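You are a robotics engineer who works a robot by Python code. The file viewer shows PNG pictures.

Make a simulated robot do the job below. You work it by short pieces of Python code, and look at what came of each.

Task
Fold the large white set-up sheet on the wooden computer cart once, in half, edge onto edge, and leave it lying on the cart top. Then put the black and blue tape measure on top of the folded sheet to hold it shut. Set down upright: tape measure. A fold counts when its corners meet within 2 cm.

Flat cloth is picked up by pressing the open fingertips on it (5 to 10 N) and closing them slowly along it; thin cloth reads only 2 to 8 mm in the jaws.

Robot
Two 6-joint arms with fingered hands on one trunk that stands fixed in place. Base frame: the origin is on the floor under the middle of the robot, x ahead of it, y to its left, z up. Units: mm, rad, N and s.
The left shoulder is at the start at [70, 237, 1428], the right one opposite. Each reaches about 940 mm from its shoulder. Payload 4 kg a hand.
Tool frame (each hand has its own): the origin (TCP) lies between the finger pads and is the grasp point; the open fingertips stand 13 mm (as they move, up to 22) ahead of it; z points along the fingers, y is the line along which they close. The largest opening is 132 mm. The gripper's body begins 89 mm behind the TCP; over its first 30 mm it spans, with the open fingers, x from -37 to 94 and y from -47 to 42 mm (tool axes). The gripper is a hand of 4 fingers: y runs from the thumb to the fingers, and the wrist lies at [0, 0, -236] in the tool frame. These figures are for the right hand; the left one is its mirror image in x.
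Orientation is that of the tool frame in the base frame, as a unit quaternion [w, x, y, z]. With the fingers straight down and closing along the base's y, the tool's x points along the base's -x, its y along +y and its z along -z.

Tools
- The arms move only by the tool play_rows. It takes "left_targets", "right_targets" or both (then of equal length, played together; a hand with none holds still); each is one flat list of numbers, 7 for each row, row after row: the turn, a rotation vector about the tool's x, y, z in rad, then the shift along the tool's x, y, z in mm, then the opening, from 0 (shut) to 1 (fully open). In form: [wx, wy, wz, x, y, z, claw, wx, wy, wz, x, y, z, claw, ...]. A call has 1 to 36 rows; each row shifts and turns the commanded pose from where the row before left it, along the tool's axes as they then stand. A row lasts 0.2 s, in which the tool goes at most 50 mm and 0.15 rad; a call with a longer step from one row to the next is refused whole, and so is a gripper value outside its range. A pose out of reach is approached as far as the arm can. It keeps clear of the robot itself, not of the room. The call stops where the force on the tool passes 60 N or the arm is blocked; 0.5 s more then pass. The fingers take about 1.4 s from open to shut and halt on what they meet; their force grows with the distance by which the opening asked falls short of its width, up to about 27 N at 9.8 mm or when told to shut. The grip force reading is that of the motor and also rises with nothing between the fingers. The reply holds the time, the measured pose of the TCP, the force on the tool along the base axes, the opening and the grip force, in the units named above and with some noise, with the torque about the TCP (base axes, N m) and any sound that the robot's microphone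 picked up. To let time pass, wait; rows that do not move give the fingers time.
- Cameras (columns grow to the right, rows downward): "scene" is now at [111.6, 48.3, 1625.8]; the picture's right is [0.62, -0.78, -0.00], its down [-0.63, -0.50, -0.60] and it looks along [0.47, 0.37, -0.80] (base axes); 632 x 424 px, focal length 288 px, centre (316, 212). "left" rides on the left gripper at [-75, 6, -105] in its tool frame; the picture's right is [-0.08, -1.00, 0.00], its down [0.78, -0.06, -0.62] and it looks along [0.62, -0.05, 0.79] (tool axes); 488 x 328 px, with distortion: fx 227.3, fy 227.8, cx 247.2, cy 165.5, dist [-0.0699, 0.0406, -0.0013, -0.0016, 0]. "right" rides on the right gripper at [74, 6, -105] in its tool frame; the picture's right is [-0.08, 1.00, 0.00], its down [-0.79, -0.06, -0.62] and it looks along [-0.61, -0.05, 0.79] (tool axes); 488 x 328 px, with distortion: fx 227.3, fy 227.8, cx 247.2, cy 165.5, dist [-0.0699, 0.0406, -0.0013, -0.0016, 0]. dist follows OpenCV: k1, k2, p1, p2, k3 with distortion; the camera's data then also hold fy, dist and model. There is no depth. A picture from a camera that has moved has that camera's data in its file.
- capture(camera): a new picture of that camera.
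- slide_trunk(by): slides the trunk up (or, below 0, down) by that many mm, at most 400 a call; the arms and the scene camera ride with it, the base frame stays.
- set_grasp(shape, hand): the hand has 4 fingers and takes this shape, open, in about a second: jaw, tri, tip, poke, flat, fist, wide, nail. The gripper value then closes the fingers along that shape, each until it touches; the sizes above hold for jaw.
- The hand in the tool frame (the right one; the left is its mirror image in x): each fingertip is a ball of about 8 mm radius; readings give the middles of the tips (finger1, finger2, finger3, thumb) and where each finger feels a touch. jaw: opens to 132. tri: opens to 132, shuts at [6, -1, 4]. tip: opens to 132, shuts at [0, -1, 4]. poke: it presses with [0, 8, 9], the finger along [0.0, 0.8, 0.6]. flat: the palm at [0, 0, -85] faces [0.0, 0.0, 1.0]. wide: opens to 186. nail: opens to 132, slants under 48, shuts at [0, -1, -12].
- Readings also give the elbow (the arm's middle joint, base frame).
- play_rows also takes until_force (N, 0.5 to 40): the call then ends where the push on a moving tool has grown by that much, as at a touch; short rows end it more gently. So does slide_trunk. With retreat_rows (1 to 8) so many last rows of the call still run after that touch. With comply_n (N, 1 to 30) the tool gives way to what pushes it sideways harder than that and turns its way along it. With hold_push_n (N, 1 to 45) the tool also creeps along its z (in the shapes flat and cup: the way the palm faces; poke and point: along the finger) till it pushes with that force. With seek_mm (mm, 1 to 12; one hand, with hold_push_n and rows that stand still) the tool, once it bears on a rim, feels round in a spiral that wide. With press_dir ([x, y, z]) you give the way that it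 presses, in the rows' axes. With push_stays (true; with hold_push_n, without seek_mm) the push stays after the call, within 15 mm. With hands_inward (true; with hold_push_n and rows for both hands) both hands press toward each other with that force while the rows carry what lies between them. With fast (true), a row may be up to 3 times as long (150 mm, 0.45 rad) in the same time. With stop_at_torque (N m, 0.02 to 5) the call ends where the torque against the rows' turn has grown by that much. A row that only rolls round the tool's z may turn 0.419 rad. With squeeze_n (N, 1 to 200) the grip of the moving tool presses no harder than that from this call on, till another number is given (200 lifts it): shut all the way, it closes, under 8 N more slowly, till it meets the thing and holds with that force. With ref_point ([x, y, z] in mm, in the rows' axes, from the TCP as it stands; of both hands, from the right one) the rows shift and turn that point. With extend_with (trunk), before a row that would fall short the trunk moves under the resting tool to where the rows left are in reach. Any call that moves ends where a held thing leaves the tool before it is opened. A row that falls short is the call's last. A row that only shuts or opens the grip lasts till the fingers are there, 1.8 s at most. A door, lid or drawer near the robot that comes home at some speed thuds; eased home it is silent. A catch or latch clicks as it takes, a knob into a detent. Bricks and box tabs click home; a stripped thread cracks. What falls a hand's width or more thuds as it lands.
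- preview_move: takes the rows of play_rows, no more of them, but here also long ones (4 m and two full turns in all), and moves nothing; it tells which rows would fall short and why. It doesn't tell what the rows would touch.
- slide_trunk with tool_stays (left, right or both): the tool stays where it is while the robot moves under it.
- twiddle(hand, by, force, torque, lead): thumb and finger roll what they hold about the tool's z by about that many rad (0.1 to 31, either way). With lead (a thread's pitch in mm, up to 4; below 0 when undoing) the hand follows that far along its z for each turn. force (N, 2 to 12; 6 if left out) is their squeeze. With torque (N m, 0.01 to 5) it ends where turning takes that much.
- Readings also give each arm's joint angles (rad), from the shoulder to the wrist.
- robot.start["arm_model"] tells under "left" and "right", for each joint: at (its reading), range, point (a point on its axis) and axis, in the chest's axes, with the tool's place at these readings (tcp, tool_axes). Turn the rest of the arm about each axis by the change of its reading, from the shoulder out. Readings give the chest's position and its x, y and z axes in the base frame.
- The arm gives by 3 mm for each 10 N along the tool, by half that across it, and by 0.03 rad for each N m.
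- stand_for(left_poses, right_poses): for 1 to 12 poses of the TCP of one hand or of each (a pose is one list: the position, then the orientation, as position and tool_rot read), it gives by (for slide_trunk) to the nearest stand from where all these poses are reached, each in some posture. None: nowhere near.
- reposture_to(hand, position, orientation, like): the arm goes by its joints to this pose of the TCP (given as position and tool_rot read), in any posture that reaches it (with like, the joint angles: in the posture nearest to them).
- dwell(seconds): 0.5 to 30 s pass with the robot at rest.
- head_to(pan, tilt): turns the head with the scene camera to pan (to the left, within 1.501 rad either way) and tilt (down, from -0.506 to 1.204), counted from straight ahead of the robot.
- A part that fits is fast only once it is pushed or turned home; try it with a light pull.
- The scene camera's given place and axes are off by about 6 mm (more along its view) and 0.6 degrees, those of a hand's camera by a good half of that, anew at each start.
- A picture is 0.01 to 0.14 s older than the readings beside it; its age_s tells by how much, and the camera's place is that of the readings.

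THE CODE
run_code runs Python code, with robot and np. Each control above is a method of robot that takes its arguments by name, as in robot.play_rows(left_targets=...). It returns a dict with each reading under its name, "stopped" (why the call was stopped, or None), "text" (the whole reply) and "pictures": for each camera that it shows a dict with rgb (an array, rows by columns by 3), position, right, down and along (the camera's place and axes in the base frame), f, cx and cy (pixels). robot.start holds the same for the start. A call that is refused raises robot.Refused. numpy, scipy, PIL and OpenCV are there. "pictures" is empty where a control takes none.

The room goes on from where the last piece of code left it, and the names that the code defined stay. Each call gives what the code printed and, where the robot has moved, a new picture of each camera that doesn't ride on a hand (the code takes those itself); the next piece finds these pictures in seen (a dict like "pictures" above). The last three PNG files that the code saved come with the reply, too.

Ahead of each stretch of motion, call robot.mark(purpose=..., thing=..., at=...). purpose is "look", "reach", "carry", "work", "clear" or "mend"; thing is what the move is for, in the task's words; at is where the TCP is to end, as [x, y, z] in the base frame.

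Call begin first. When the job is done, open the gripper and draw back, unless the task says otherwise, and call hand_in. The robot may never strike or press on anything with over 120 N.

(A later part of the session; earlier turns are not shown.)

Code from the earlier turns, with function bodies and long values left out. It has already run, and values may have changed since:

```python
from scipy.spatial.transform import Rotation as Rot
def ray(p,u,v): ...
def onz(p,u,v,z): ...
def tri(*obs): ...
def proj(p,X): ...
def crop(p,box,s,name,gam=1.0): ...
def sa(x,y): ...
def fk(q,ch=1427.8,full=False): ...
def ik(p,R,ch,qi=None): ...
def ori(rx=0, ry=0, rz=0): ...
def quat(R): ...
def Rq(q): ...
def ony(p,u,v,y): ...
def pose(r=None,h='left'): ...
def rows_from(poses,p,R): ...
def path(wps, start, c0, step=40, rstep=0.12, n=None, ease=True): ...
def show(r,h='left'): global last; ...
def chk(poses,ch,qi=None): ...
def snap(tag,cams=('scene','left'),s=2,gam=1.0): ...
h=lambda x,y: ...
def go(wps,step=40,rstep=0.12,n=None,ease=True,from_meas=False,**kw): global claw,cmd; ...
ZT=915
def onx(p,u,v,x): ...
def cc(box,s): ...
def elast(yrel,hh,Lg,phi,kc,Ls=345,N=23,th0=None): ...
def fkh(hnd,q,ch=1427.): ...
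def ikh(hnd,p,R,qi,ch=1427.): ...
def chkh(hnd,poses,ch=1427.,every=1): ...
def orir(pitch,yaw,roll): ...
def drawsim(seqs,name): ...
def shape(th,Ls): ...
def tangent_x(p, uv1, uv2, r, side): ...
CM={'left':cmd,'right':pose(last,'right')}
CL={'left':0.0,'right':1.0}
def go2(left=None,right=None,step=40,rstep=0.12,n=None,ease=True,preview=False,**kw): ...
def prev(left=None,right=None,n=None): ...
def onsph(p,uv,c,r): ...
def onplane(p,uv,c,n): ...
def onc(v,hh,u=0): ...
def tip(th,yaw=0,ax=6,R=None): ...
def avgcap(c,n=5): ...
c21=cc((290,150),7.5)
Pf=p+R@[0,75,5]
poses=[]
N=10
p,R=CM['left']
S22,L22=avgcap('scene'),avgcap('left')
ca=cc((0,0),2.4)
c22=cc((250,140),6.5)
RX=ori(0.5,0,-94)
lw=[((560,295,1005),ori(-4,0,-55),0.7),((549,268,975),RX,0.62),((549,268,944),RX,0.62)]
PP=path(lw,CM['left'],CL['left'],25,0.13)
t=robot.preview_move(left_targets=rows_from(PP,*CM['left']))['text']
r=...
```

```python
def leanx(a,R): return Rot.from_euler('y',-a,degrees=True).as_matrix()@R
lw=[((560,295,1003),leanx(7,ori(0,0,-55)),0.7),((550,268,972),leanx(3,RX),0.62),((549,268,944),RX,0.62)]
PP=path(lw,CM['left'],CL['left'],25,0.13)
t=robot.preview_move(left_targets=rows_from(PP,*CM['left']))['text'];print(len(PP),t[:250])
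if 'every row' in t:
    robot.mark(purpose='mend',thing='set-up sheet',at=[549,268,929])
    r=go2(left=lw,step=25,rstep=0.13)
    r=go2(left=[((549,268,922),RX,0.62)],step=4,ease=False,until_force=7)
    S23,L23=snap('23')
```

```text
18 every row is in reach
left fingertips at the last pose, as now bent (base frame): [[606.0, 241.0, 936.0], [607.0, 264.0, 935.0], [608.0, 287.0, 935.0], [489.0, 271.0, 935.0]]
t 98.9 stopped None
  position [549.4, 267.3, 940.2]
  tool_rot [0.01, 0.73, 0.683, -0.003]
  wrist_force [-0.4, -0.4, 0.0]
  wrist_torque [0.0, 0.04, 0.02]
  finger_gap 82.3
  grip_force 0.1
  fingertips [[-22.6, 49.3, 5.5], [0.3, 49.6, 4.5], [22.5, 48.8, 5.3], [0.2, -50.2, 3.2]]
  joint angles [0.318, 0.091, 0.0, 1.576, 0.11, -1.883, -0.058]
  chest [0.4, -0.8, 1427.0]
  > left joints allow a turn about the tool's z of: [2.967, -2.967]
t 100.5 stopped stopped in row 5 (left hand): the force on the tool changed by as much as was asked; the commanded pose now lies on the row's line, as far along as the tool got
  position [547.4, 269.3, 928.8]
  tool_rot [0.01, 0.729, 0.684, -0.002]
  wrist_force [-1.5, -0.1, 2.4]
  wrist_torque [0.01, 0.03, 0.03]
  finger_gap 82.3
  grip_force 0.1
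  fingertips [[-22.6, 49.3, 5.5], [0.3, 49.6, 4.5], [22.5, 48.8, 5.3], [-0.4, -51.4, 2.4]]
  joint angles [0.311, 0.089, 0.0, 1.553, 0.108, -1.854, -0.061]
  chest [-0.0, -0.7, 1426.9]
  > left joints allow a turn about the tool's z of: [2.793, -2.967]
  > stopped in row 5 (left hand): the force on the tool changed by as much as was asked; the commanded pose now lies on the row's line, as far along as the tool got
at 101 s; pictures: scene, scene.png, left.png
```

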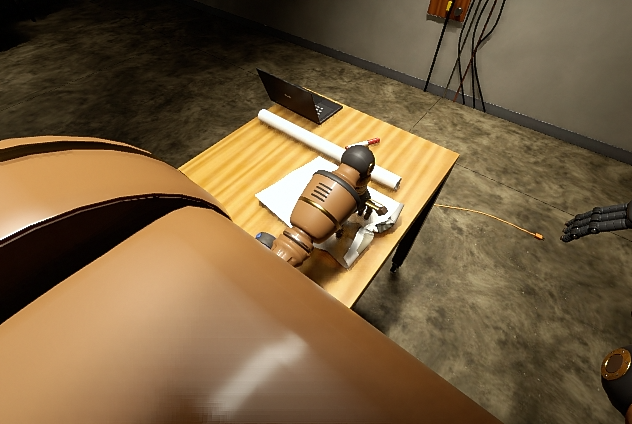

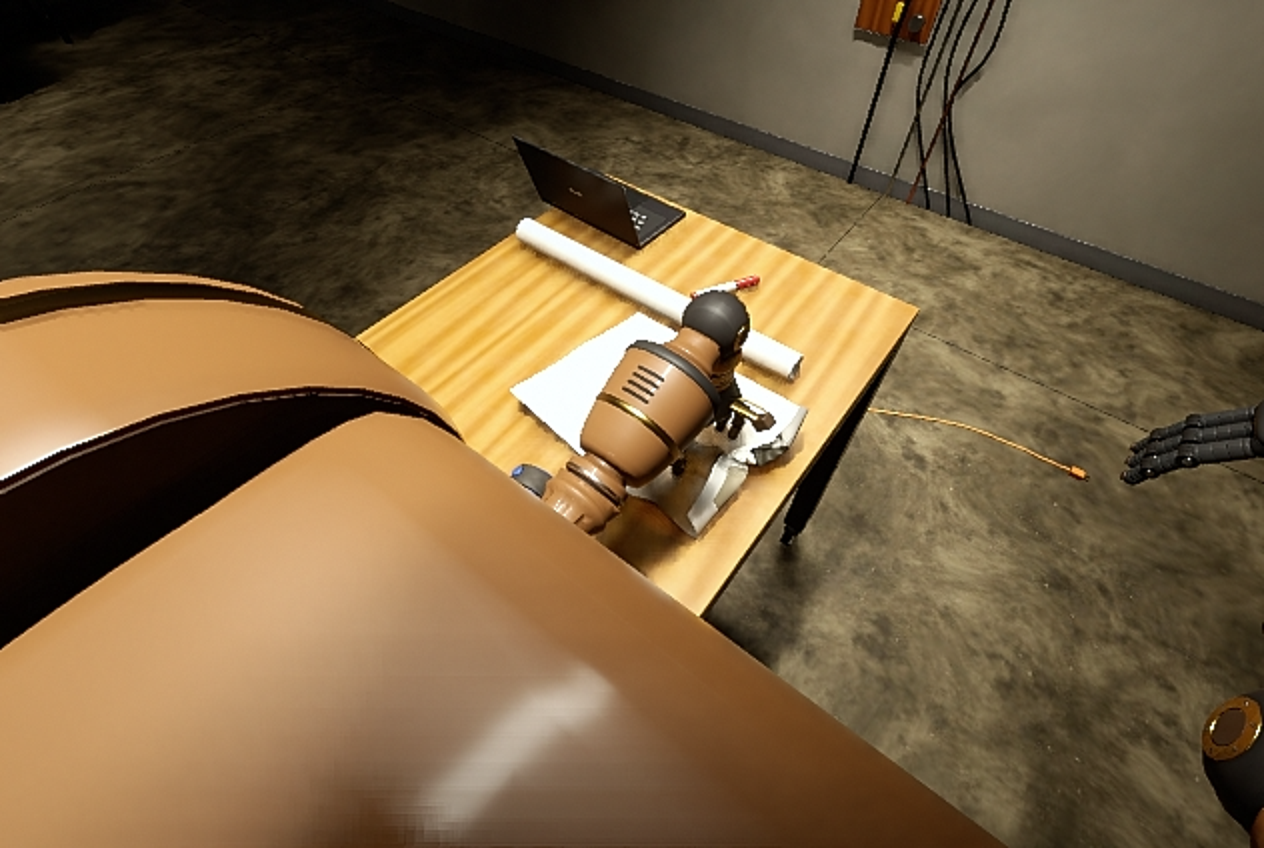

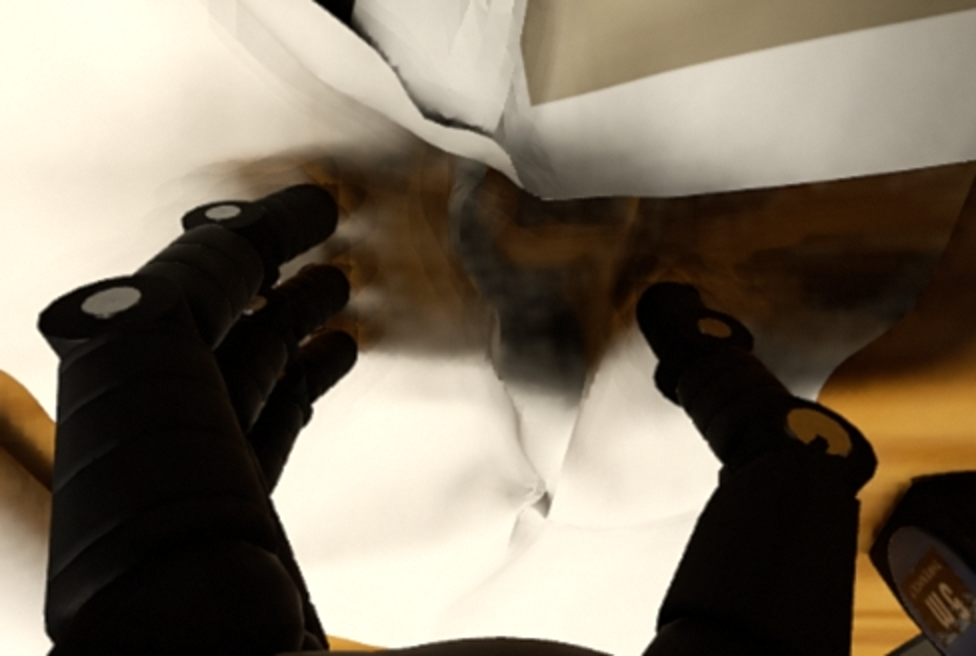

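```python
rows=[-0.004,0,0,0,0,0,0.62]*1+[0,0,0,0,0,0,0.62]*5
for c in np.linspace(0.62,1.0,13)[1:]: rows+=[0,0,0,0,0,0,float(c)]
rows+=[0,0,0,0,0,0,1.0]*3
r=robot.play_rows(left_targets=[float(x) for x in rows],hold_push_n=16);show(r)
CM['left']=pose();CL['left']=1.0
S24,L24=snap('24')
crop(S24,(290,150,420,290),7.5,'a.png',1.3)
```

```text
t 107.6 stopped None
  position [550.7, 266.5, 929.0]
  tool_rot [0.005, 0.729, 0.685, -0.007]
  wrist_force [3.6, 0.5, 17.2]
  wrist_torque [0.11, 0.74, -0.01]
  finger_gap 131.3
  grip_force 0.1
  fingertips [[-22.6, 74.2, 4.6], [-0.2, 74.2, 5.4], [22.7, 73.7, 6.0], [1.1, -71.7, 4.0]]
  joint angles [0.326, 0.084, 0.0, 1.527, 0.099, -1.857, -0.063]
  chest [-0.6, -1.8, 1427.2]
  > left_touch: [-, -, -, [-0.2, -71.4, 14.6]]
  > left joints allow a turn about the tool's z of: [2.793, -2.967]
at 110 s; pictures: scene, scene.png, left.png, a.png
```

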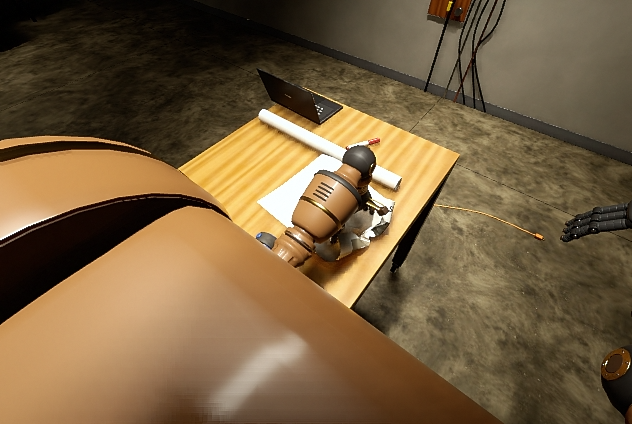

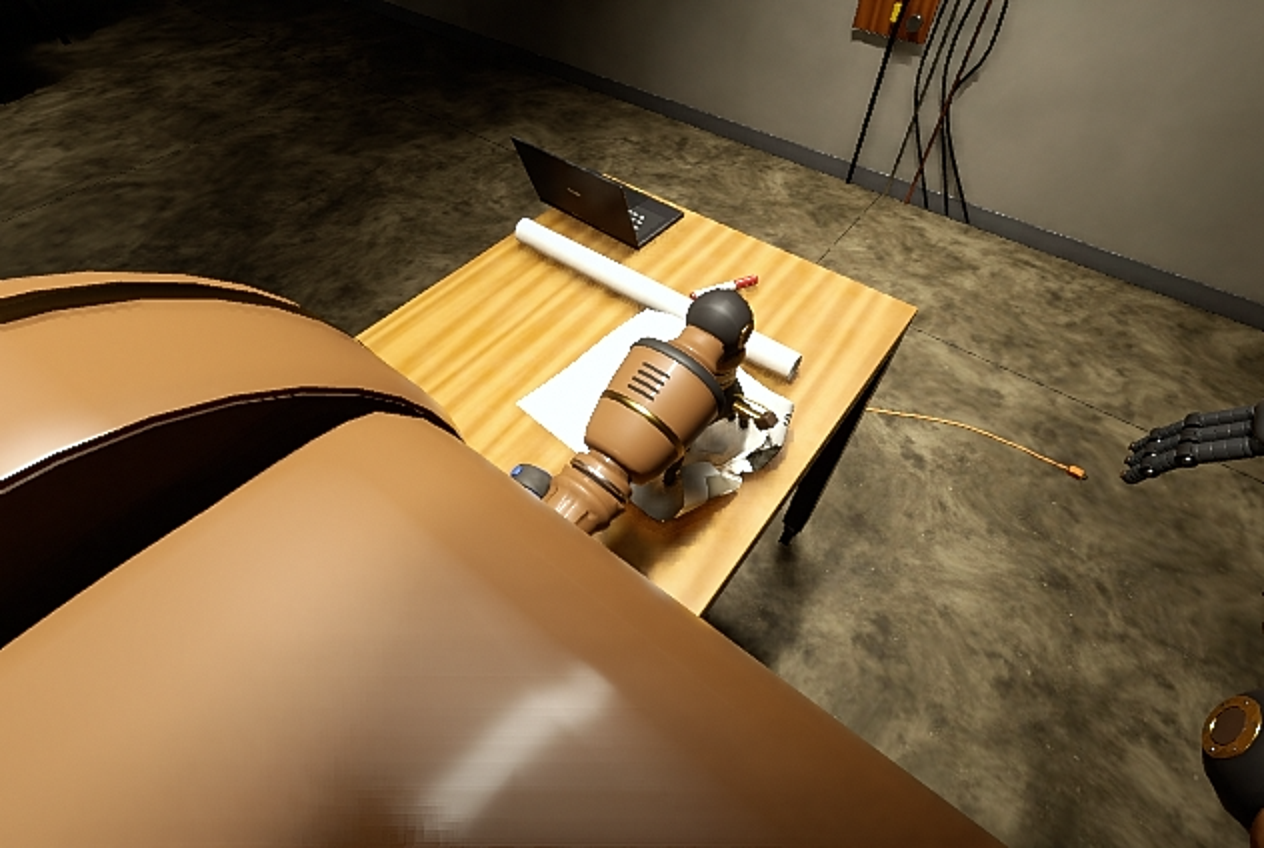

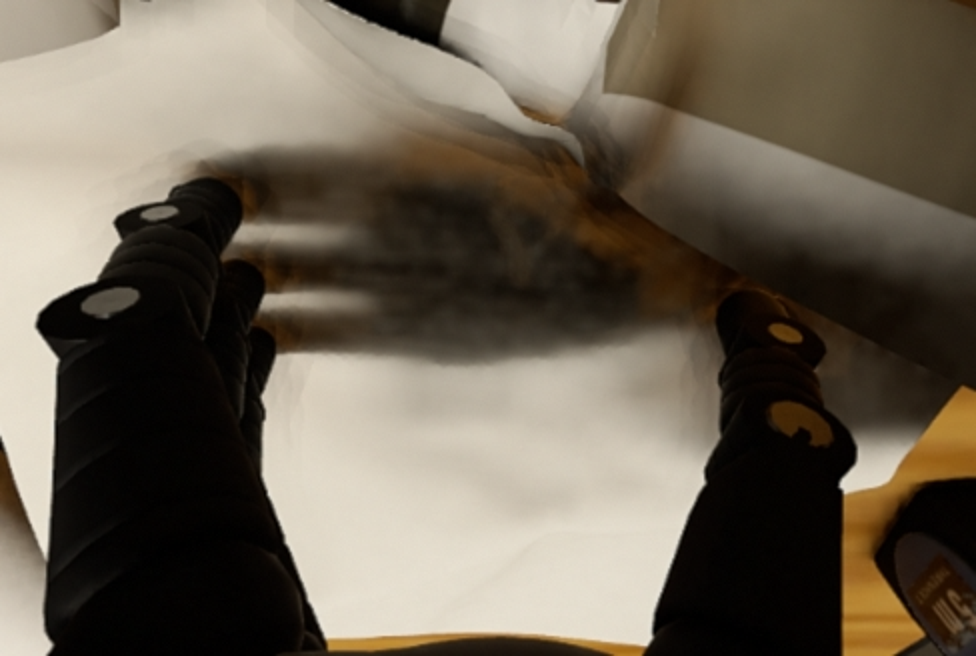

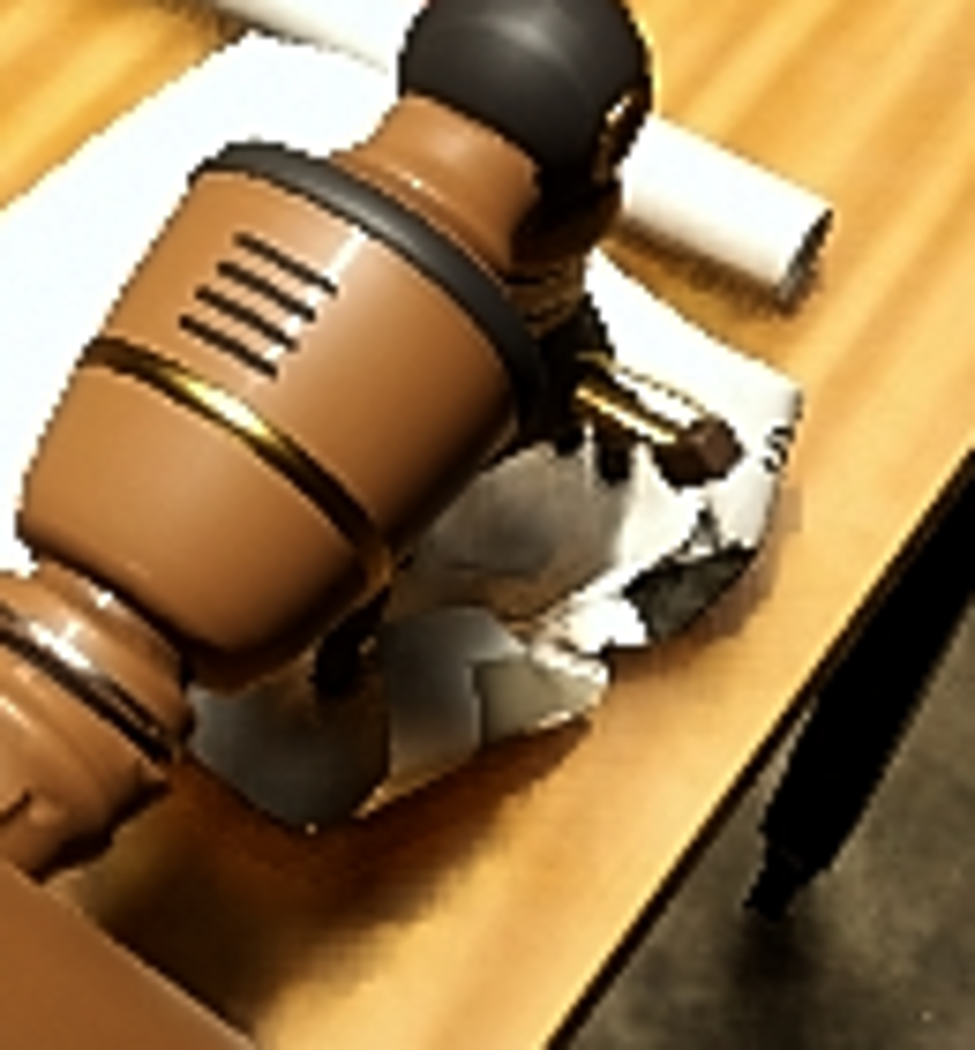

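```python
S24,L24=avgcap('scene'),avgcap('left')
crop(L24,(130,0,400,170),4.4,'a.png',0.9)
crop(S24,(320,195,405,268),12,'b.png',1.0)
```

```text
at 110 s; pictures: a.png, b.png
```

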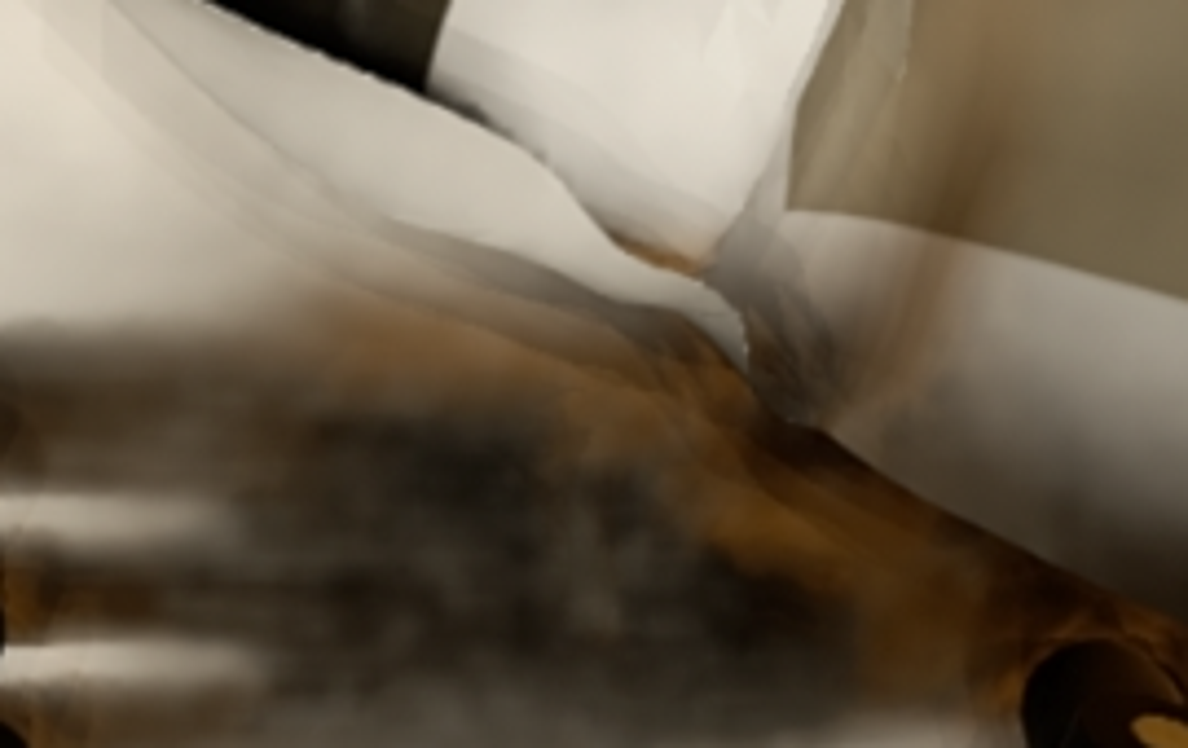

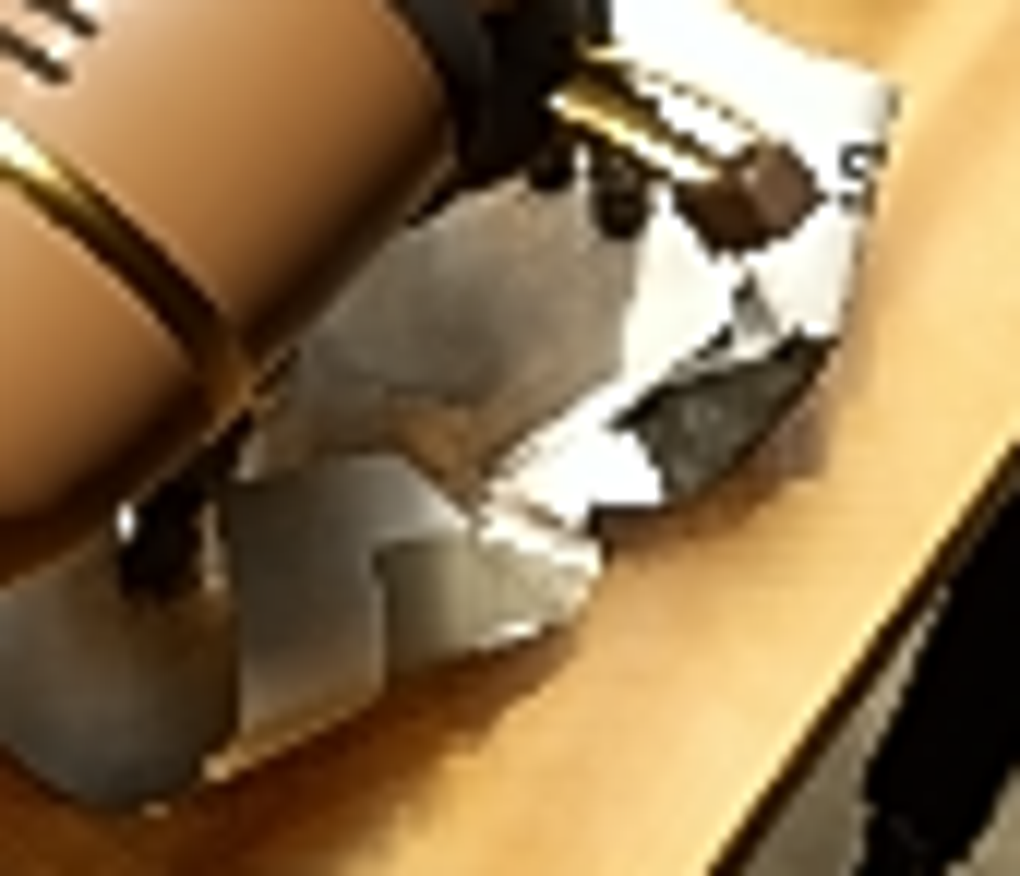

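```python
ca=cc((130,0),4.4);cb=cc((320,195),12)
print('beige ctr',tri((L24,*ca(787,210)),(S24,*cb(475,535))))
print('tuck',tri((L24,*ca(760,400)),(S24,*cb(483,495))))
print('dark',tri((L24,*ca(428,93)),(S24,*cb(612,428))))
print('edge near',tri((L24,*ca(1000,540)),(S24,*cb(400,457))))
for z in (918,930,945,960): print(z,onz(L24,*ca(790,425),z),onz(L24,*ca(745,370),z),onz(L24,*ca(1000,540),z),onz(S24,*cb(483,500),z))
print('NA?',tri((L24,*h(976,378)),(S24,*cb(215,487))))
print('NB',onz(S24,*h(517,404),ZT),'FB',onz(S24,*h(648,308),ZT))
crop(L23,(130,0,400,170),4.4,'a.png',0.9)
```

```text
beige ctr (array([524.14, 215.35, 929.01]), [np.float64(4.4202188926578145), np.float64(4.420218892657858)])
tuck (array([527.56, 223.03, 941.45]), [np.float64(1.6356486295406232), np.float64(1.63564862954053)])
dark (array([555.35, 202.76, 952.25]), [np.float64(2.4643596780829435), np.float64(2.464359678082934)])
edge near (array([511.08, 233.24, 960.19]), [np.float64(3.8320436404411553), np.float64(3.8320436404410763)])
918 [518.06 235.44 918.  ] [524.23 229.23 918.  ] [488.85 249.42 918.  ] [540.21 226.52 918.  ]
930 [521.33 231.13 930.  ] [526.85 225.57 930.  ] [495.2  243.63 930.  ] [532.92 223.49 930.  ]
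945 [525.42 225.73 945.  ] [530.13 220.99 945.  ] [503.15 236.39 945.  ] [523.8 219.7 945. ]
960 [529.51 220.33 960.  ] [533.41 216.41 960.  ] [511.09 229.15 960.  ] [514.69 215.91 960.  ]
NA? (array([466.58, 252.79, 977.36]), [np.float64(7.151645121590115), np.float64(7.1516451215900485)])
NB [449.96 551.43 915.  ] FB [759.19 525.8  915.  ]
at 110 s; pictures: a.png
```

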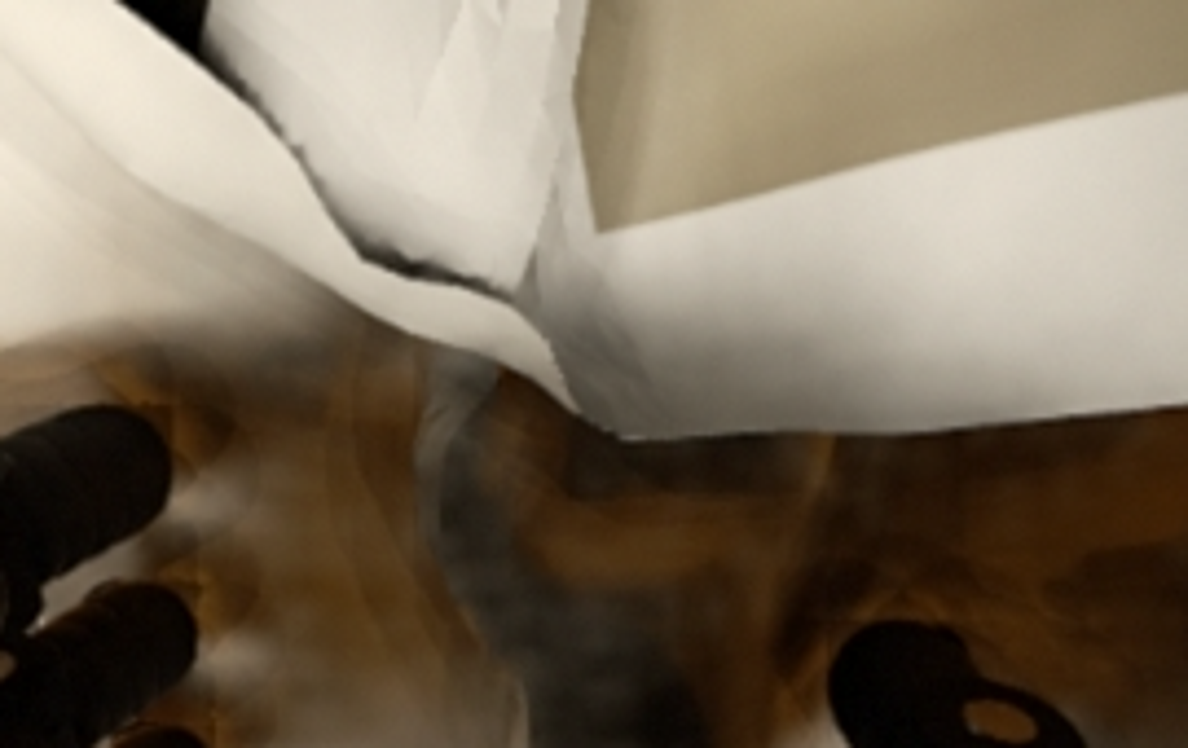

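```python
RH=ori(-3,0.5,-4)
p,R=CM['left']
lw=[(p+[2,8,28],R,0.7),((540,300,985),leanx(7,ori(0,0,-60)),0.35),((512,296,975),leanx(4,RH),0.08),((508,288,944),RH,0.06)]
PP=path(lw,CM['left'],CL['left'],22,0.13)
t=robot.preview_move(left_targets=rows_from(PP,*CM['left']))['text'];print(len(PP),t[:250])
def sweep(Pf,yaw,t0=-3,t1=-1.3,ry=0.5,c0=0.06,N=15,F=20):
    p,R=CM['left']
    poses=[(p,R,c0)]*4
    for i in range(1,N+1):
        c=c0+(1-c0)*i/N;Ri=ori(t0+(t1-t0)*i/N,ry,yaw)
        poses.append((Pf-Ri@[0,8+66*c,5],Ri,c))
    poses+=[poses[-1]]*2
    r=robot.play_rows(left_targets=rows_from(poses,p,R),hold_push_n=F);show(r)
    CM['left']=pose();CL['left']=1.0
if 'every row' in t:
    robot.mark(purpose='mend',thing='set-up sheet',at=[508,288,929])
    r=go2(left=lw,step=22,rstep=0.13)
    r=go2(left=[((508,288,922),RH,0.06)],step=4,ease=False,until_force=7)
    S25,L25=snap('25')
```

```text
17 every row is in reach
left fingertips at the last pose, as now bent (base frame): [[533.0, 361.0, 927.0], [510.0, 362.0, 927.0], [487.0, 366.0, 927.0], [499.0, 210.0, 937.0]]
t 114.8 stopped None
  position [503.5, 289.6, 934.9]
  tool_rot [0.014, 0.033, 0.999, -0.024]
  wrist_force [-0.2, 0.2, 0.7]
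  wrist_torque [0.03, 0.04, -0.01]
  finger_gap 8.2
  grip_force 0.1
  fingertips [[-23.0, 11.3, 5.5], [-0.2, 11.2, 5.6], [22.5, 10.7, 4.8], [-0.2, -13.0, 2.8]]
  joint angles [0.183, 0.194, 0.0, 1.73, 0.253, -1.881, 1.553]
  chest [1.9, -0.1, 1426.6]
  > left joints allow a turn about the tool's z of: [4.538, -1.396]
t 116.4 stopped stopped in row 4 (left hand): the force on the tool changed by as much as was asked; the commanded pose now lies on the row's line, as far along as the tool got
  position [503.2, 290.6, 931.0]
  tool_rot [0.014, 0.033, 0.999, -0.022]
  wrist_force [0.1, 0.5, 0.9]
  wrist_torque [0.03, 0.02, -0.01]
  finger_gap 8.3
  grip_force 0.2
  fingertips [[-23.1, 12.0, 5.2], [-0.2, 11.2, 5.6], [22.5, 10.7, 4.8], [-0.2, -13.0, 2.8]]
  joint angles [0.182, 0.19, 0.0, 1.717, 0.246, -1.869, 1.546]
  chest [0.2, -0.8, 1427.0]
  > left_touch: [-, -, [27.9, 8.9, 13.9], -]
  > left joints allow a turn about the tool's z of: [4.538, -1.396]
  > stopped in row 4 (left hand): the force on the tool changed by as much as was asked; the commanded pose now lies on the row's line, as far along as the tool got
at 117 s; pictures: scene, scene.png, left.png
```

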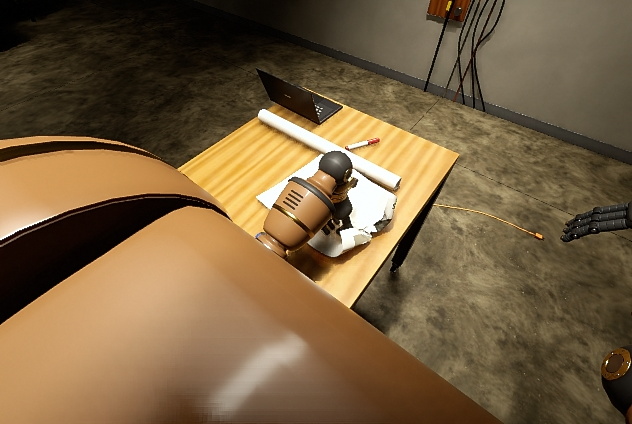

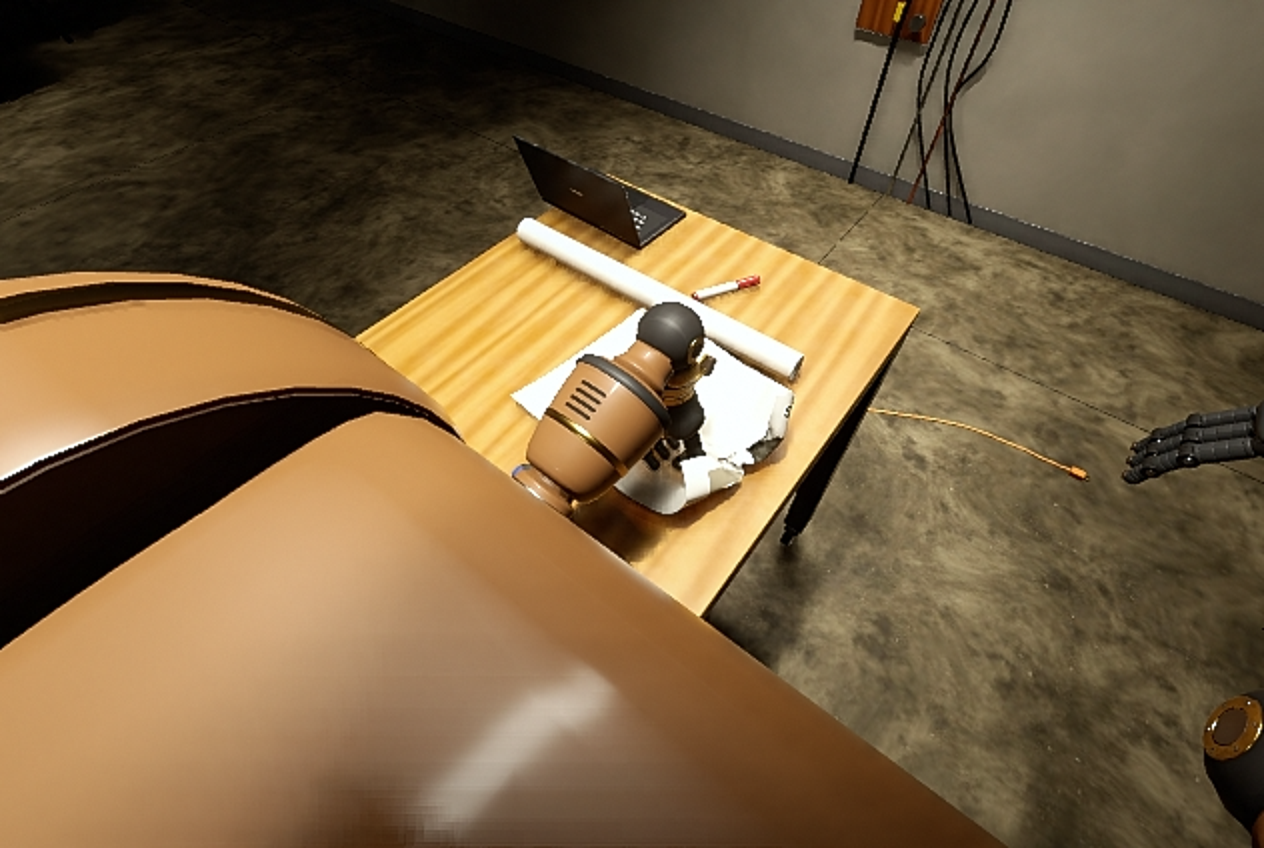

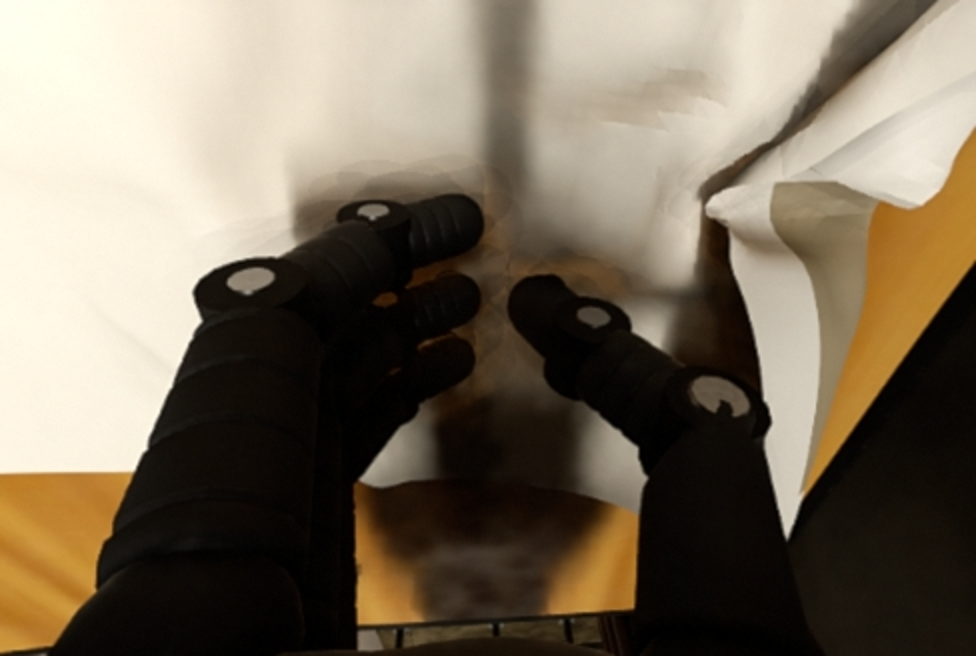

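```python
p,R=CM['left']
sweep(p+R@[0,8+66*0.06,5],-4,t0=-2.6,t1=-1.6,ry=0.3,F=20)
S26,L26=snap('26')
crop(S26,(290,150,420,290),7.5,'a.png',1.3)
```

```text
t 122.1 stopped None
  position [499.8, 227.2, 927.9]
  tool_rot [0.0, 0.035, 0.999, -0.002]
  wrist_force [0.8, 1.8, 19.6]
  wrist_torque [0.79, 0.23, 0.01]
  finger_gap 131.2
  grip_force 0.1
  fingertips [[-22.9, 76.0, 5.0], [0.0, 74.9, 4.4], [23.0, 73.7, 6.5], [-0.2, -73.7, 4.6]]
  joint angles [0.19, -0.023, 0.0, 1.716, -0.017, -1.906, 1.499]
  chest [-2.0, -0.7, 1426.9]
  > left_touch: [-, -, [23.1, 74.1, 13.2], -]
  > left joints allow a turn about the tool's z of: [4.363, -1.396]
at 123 s; pictures: scene, scene.png, left.png, a.png
```

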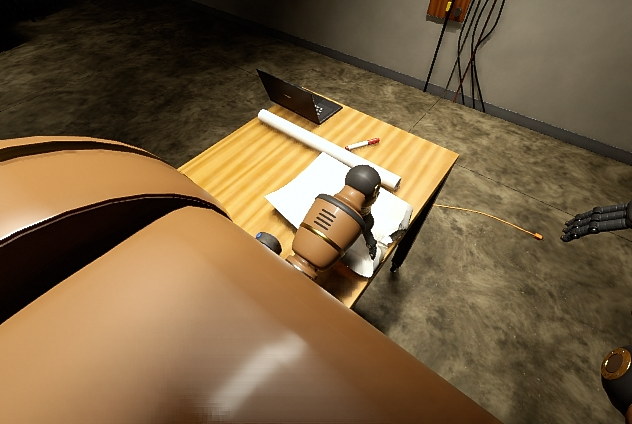

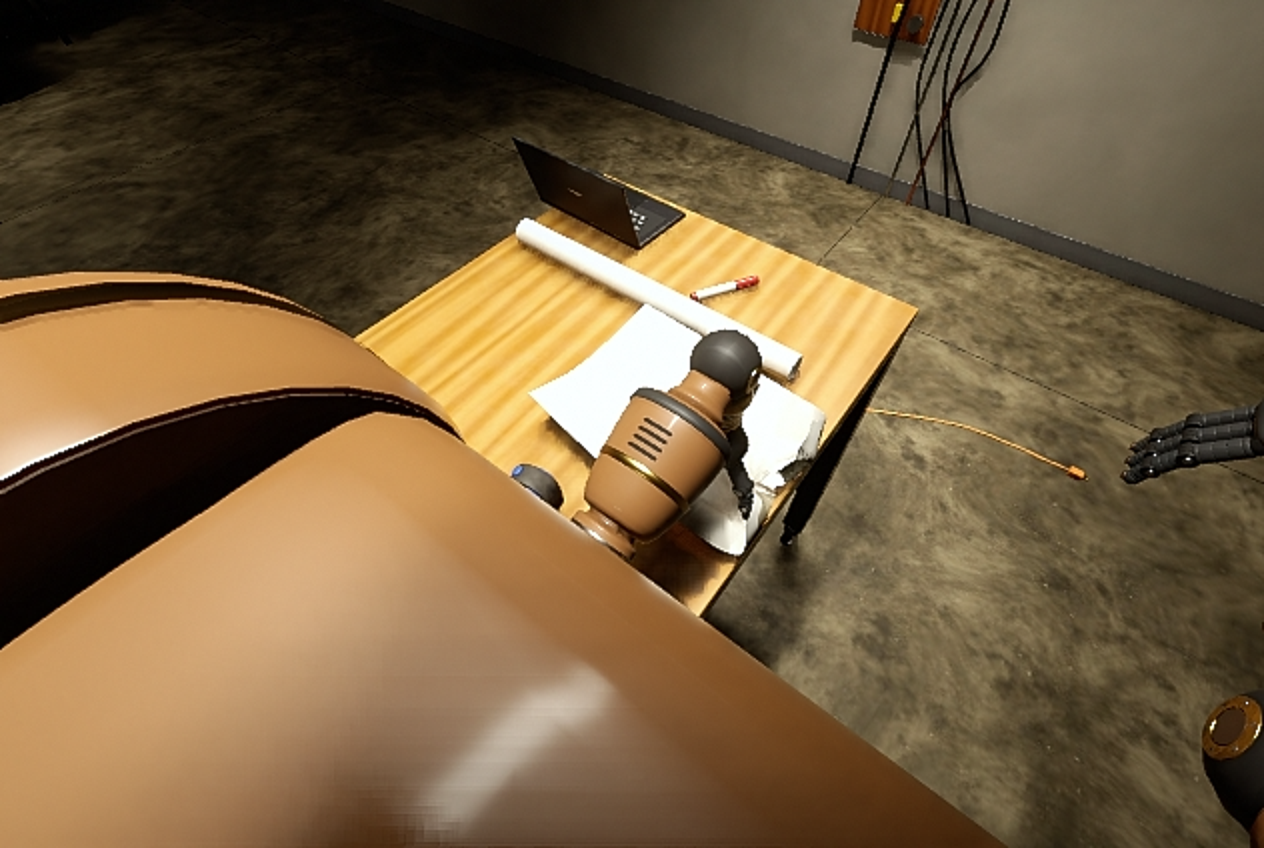

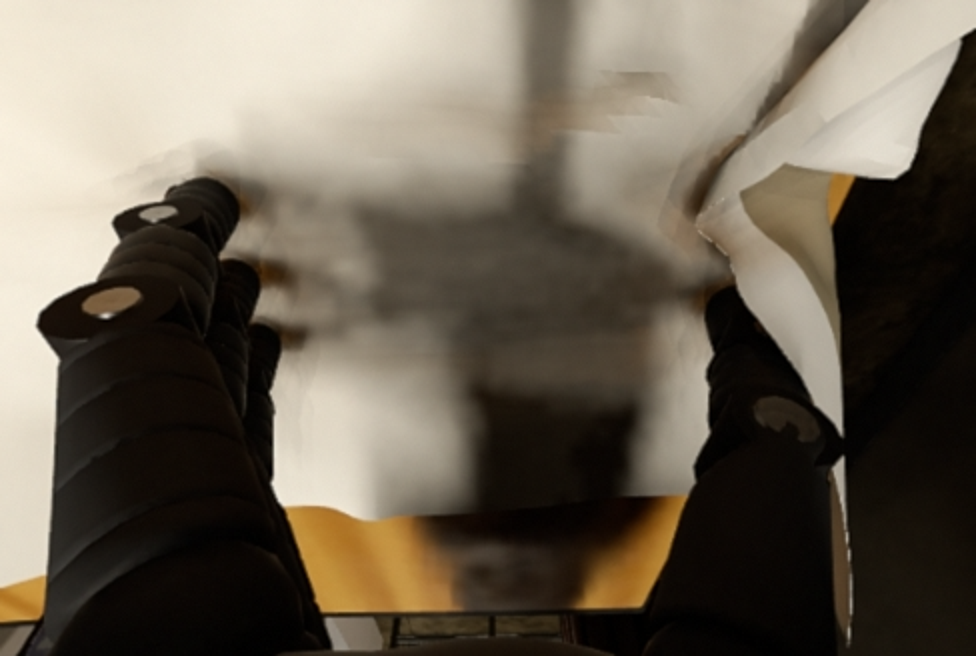

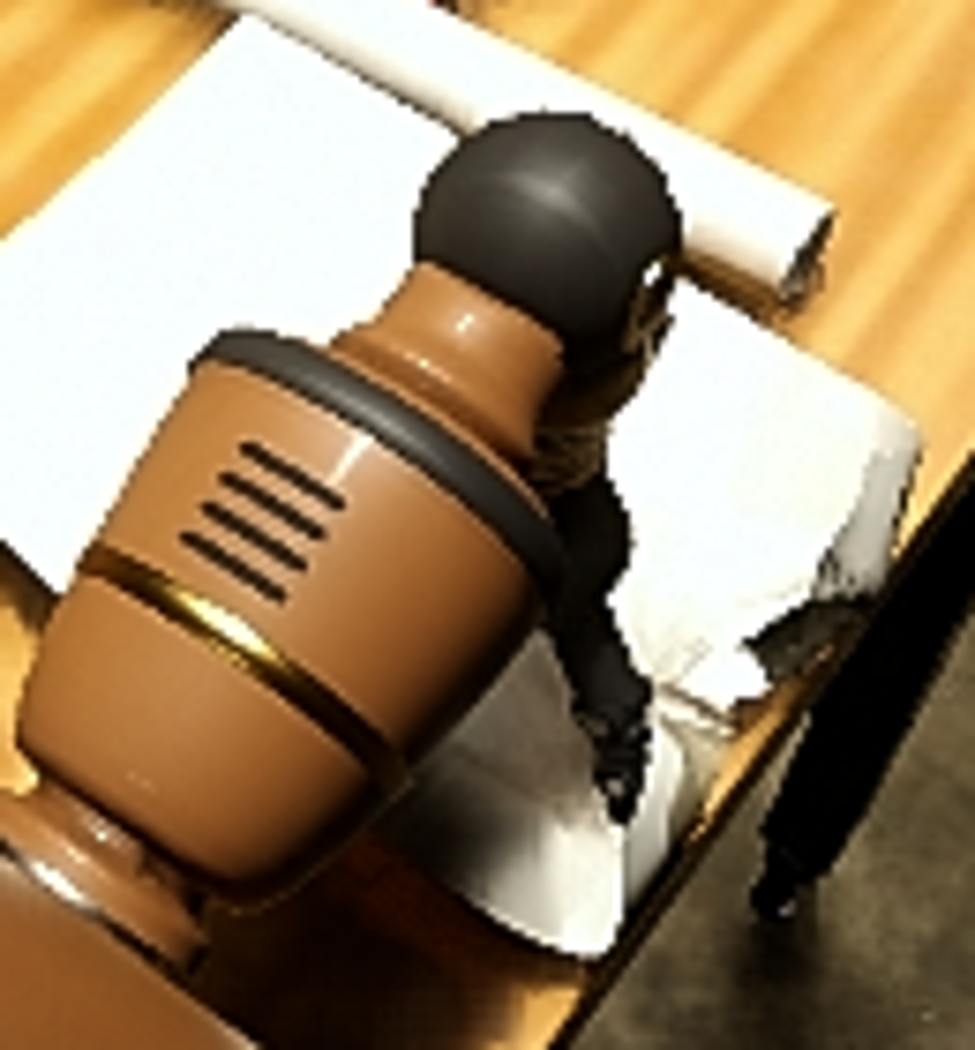

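```python
S26,L26=avgcap('scene'),avgcap('left',8)
crop(L26,(280,0,488,200),5.5,'a.png',1.2)
crop(L25,(280,0,488,200),5.5,'b.png',1.2)
print(tri((L26,*h(698,225)),(S26,*c21(655,690))))
print(tri((L26,*h(741,192)),(S26,*c21(670,712))))
for z in (917,930,945): print(onz(L26,*h(698,225),z),onz(L25,*h(708,208),z))
print('NB',onz(S26,*h(530,392),ZT),'FB',onz(S26,*h(644,305),ZT))
```

```text
(array([537.23, 178.77, 940.18]), [np.float64(6.347840877338739), np.float64(6.347840877338724)])
(array([540.05, 168.7 , 930.52]), [np.float64(3.4827489239339036), np.float64(3.4827489239338405)])
[523.88 173.01 917.  ] [529.94 229.12 917.  ]
[529.78 179.52 930.  ] [535.06 236.37 930.  ]
[536.6  187.03 945.  ] [540.96 244.74 945.  ]
NB [480.79 552.72 915.  ] FB [761.51 536.3  915.  ]
at 123 s; pictures: a.png, b.png
```

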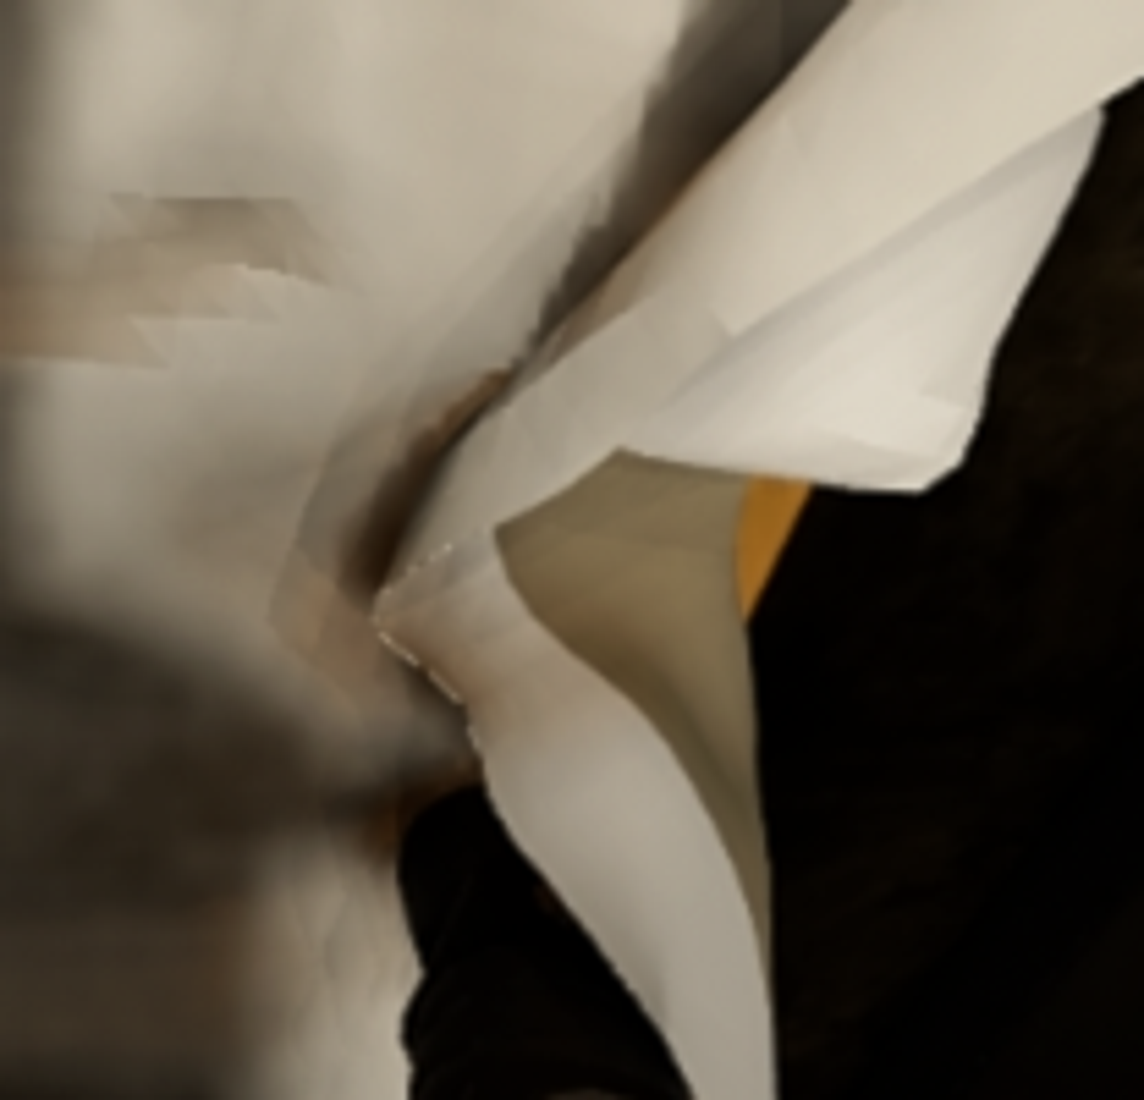

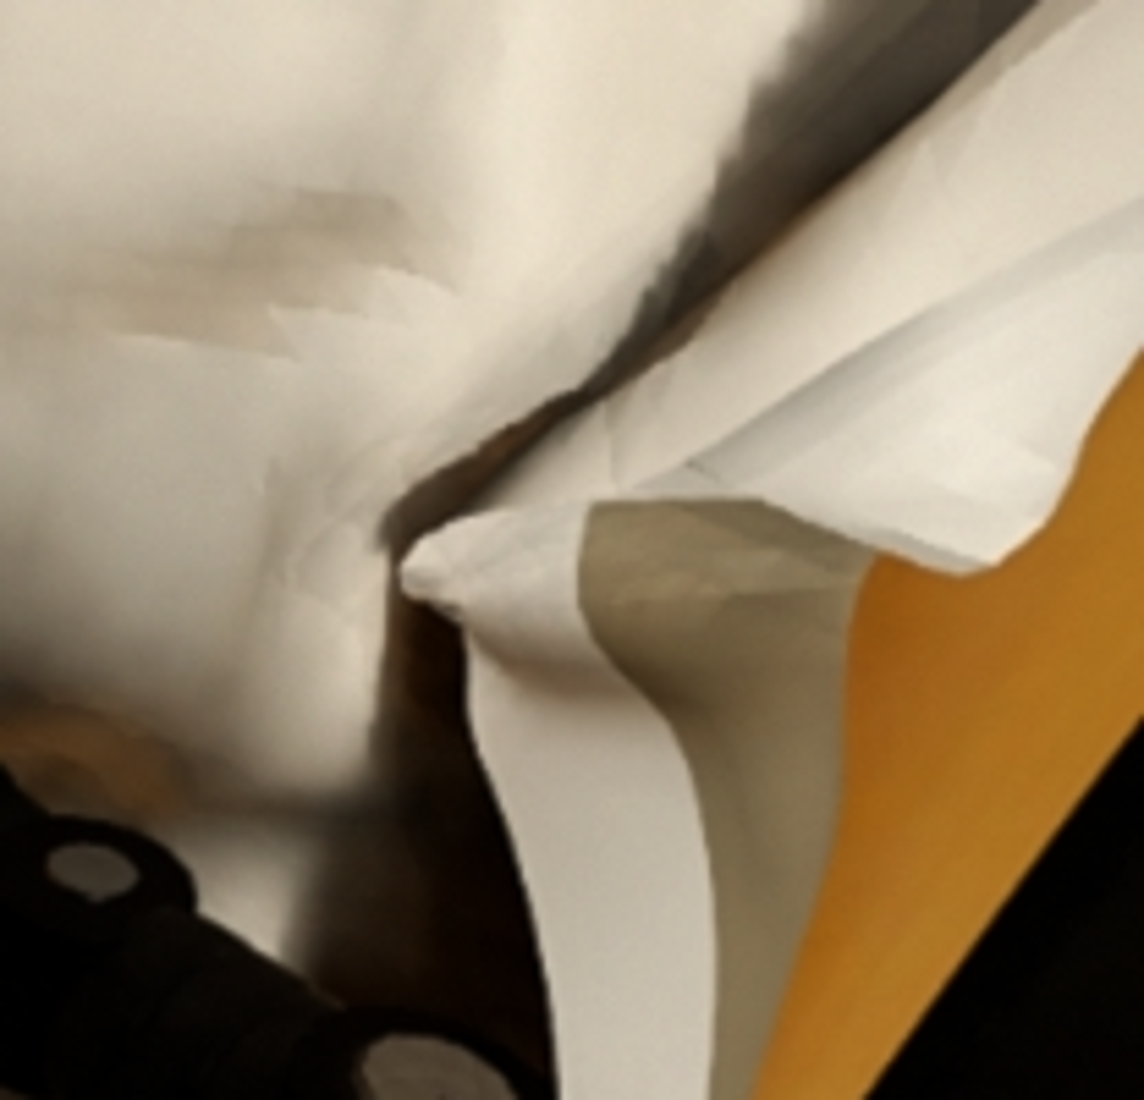

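```python
p,R=CM['left']
# ease the press and slide back
poses=[(p,R,1.0)]*3+path([(p+[-14,52,0],R,1.0)],(p,R),1.0,step=8)
r=robot.play_rows(left_targets=rows_from(poses,p,R),hold_push_n=8);show(r)
CM['left']=pose();p,R=CM['left']
Pt=p+R@[0,-76,4]
c0=0.45;R1=ori(-5,0.3,-4)
p1=Pt+[10,8,0]-R1@[0,-(10+66*c0),4];p1[2]=938
r=go2(left=[(p+[0,0,9],R,1.0),(p1,R1,c0)],n=9)
CM['left']=pose()
r=go2(left=[(p1*[1,1,0]+[0,0,922],R1,c0)],step=3.5,ease=False,until_force=5)
S27,L27=snap('27')
```

```text
t 125.7 stopped None
  position [486.6, 278.5, 929.3]
  tool_rot [0.002, 0.037, 0.999, -0.008]
  wrist_force [1.1, -2.0, 9.3]
  wrist_torque [0.69, -0.03, -0.08]
  finger_gap 131.1
  grip_force 0.1
  fingertips [[-23.3, 74.8, 4.8], [0.3, 74.2, 6.4], [22.2, 74.7, 4.8], [-0.7, -74.6, 2.8]]
  joint angles [0.147, 0.145, 0.0, 1.765, 0.169, -1.904, 1.532]
  chest [-0.6, -0.9, 1426.3]
  > left_touch: [-, [-0.1, 74.2, 13.6], -, -]
  > left joints allow a turn about the tool's z of: [4.538, -1.396]
t 128.1 stopped None
  position [493.7, 252.5, 934.1]
  tool_rot [-0.002, 0.033, 0.998, -0.051]
  wrist_force [0.7, -0.6, 0.4]
  wrist_torque [0.04, -0.03, -0.01]
  finger_gap 53.2
  grip_force 0.0
  fingertips [[-23.6, 36.4, 5.1], [0.3, 35.6, 5.1], [23.1, 35.9, 5.1], [-0.2, -35.7, 4.0]]
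  joint angles [0.173, 0.12, 0.0, 1.747, 0.236, -1.92, 1.566]
  chest [1.4, 0.6, 1426.7]
  > left joints allow a turn about the tool's z of: [4.538, -1.396]
t 129.5 stopped stopped in row 3 (left hand): the force on the tool changed by as much as was asked; the commanded pose now lies on the row's line, as far along as the tool got
  position [493.4, 253.4, 933.2]
  tool_rot [0.001, 0.033, 0.998, -0.048]
  wrist_force [1.2, -0.3, 0.3]
  wrist_torque [0.02, 0.0, 0.0]
  finger_gap 59.1
  grip_force 0.0
  fingertips [[-22.8, 38.3, 5.7], [0.3, 37.8, 5.1], [23.2, 37.4, 4.8], [0.1, -38.6, 4.8]]
  joint angles [0.169, 0.119, 0.0, 1.752, 0.227, -1.916, 1.564]
  chest [1.0, 0.3, 1426.6]
  > left joints allow a turn about the tool's z of: [4.538, -1.396]
  > stopped in row 3 (left hand): the force on the tool changed by as much as was asked; the commanded pose now lies on the row's line, as far along as the tool got
at 131 s; pictures: scene, scene.png, left.png
```

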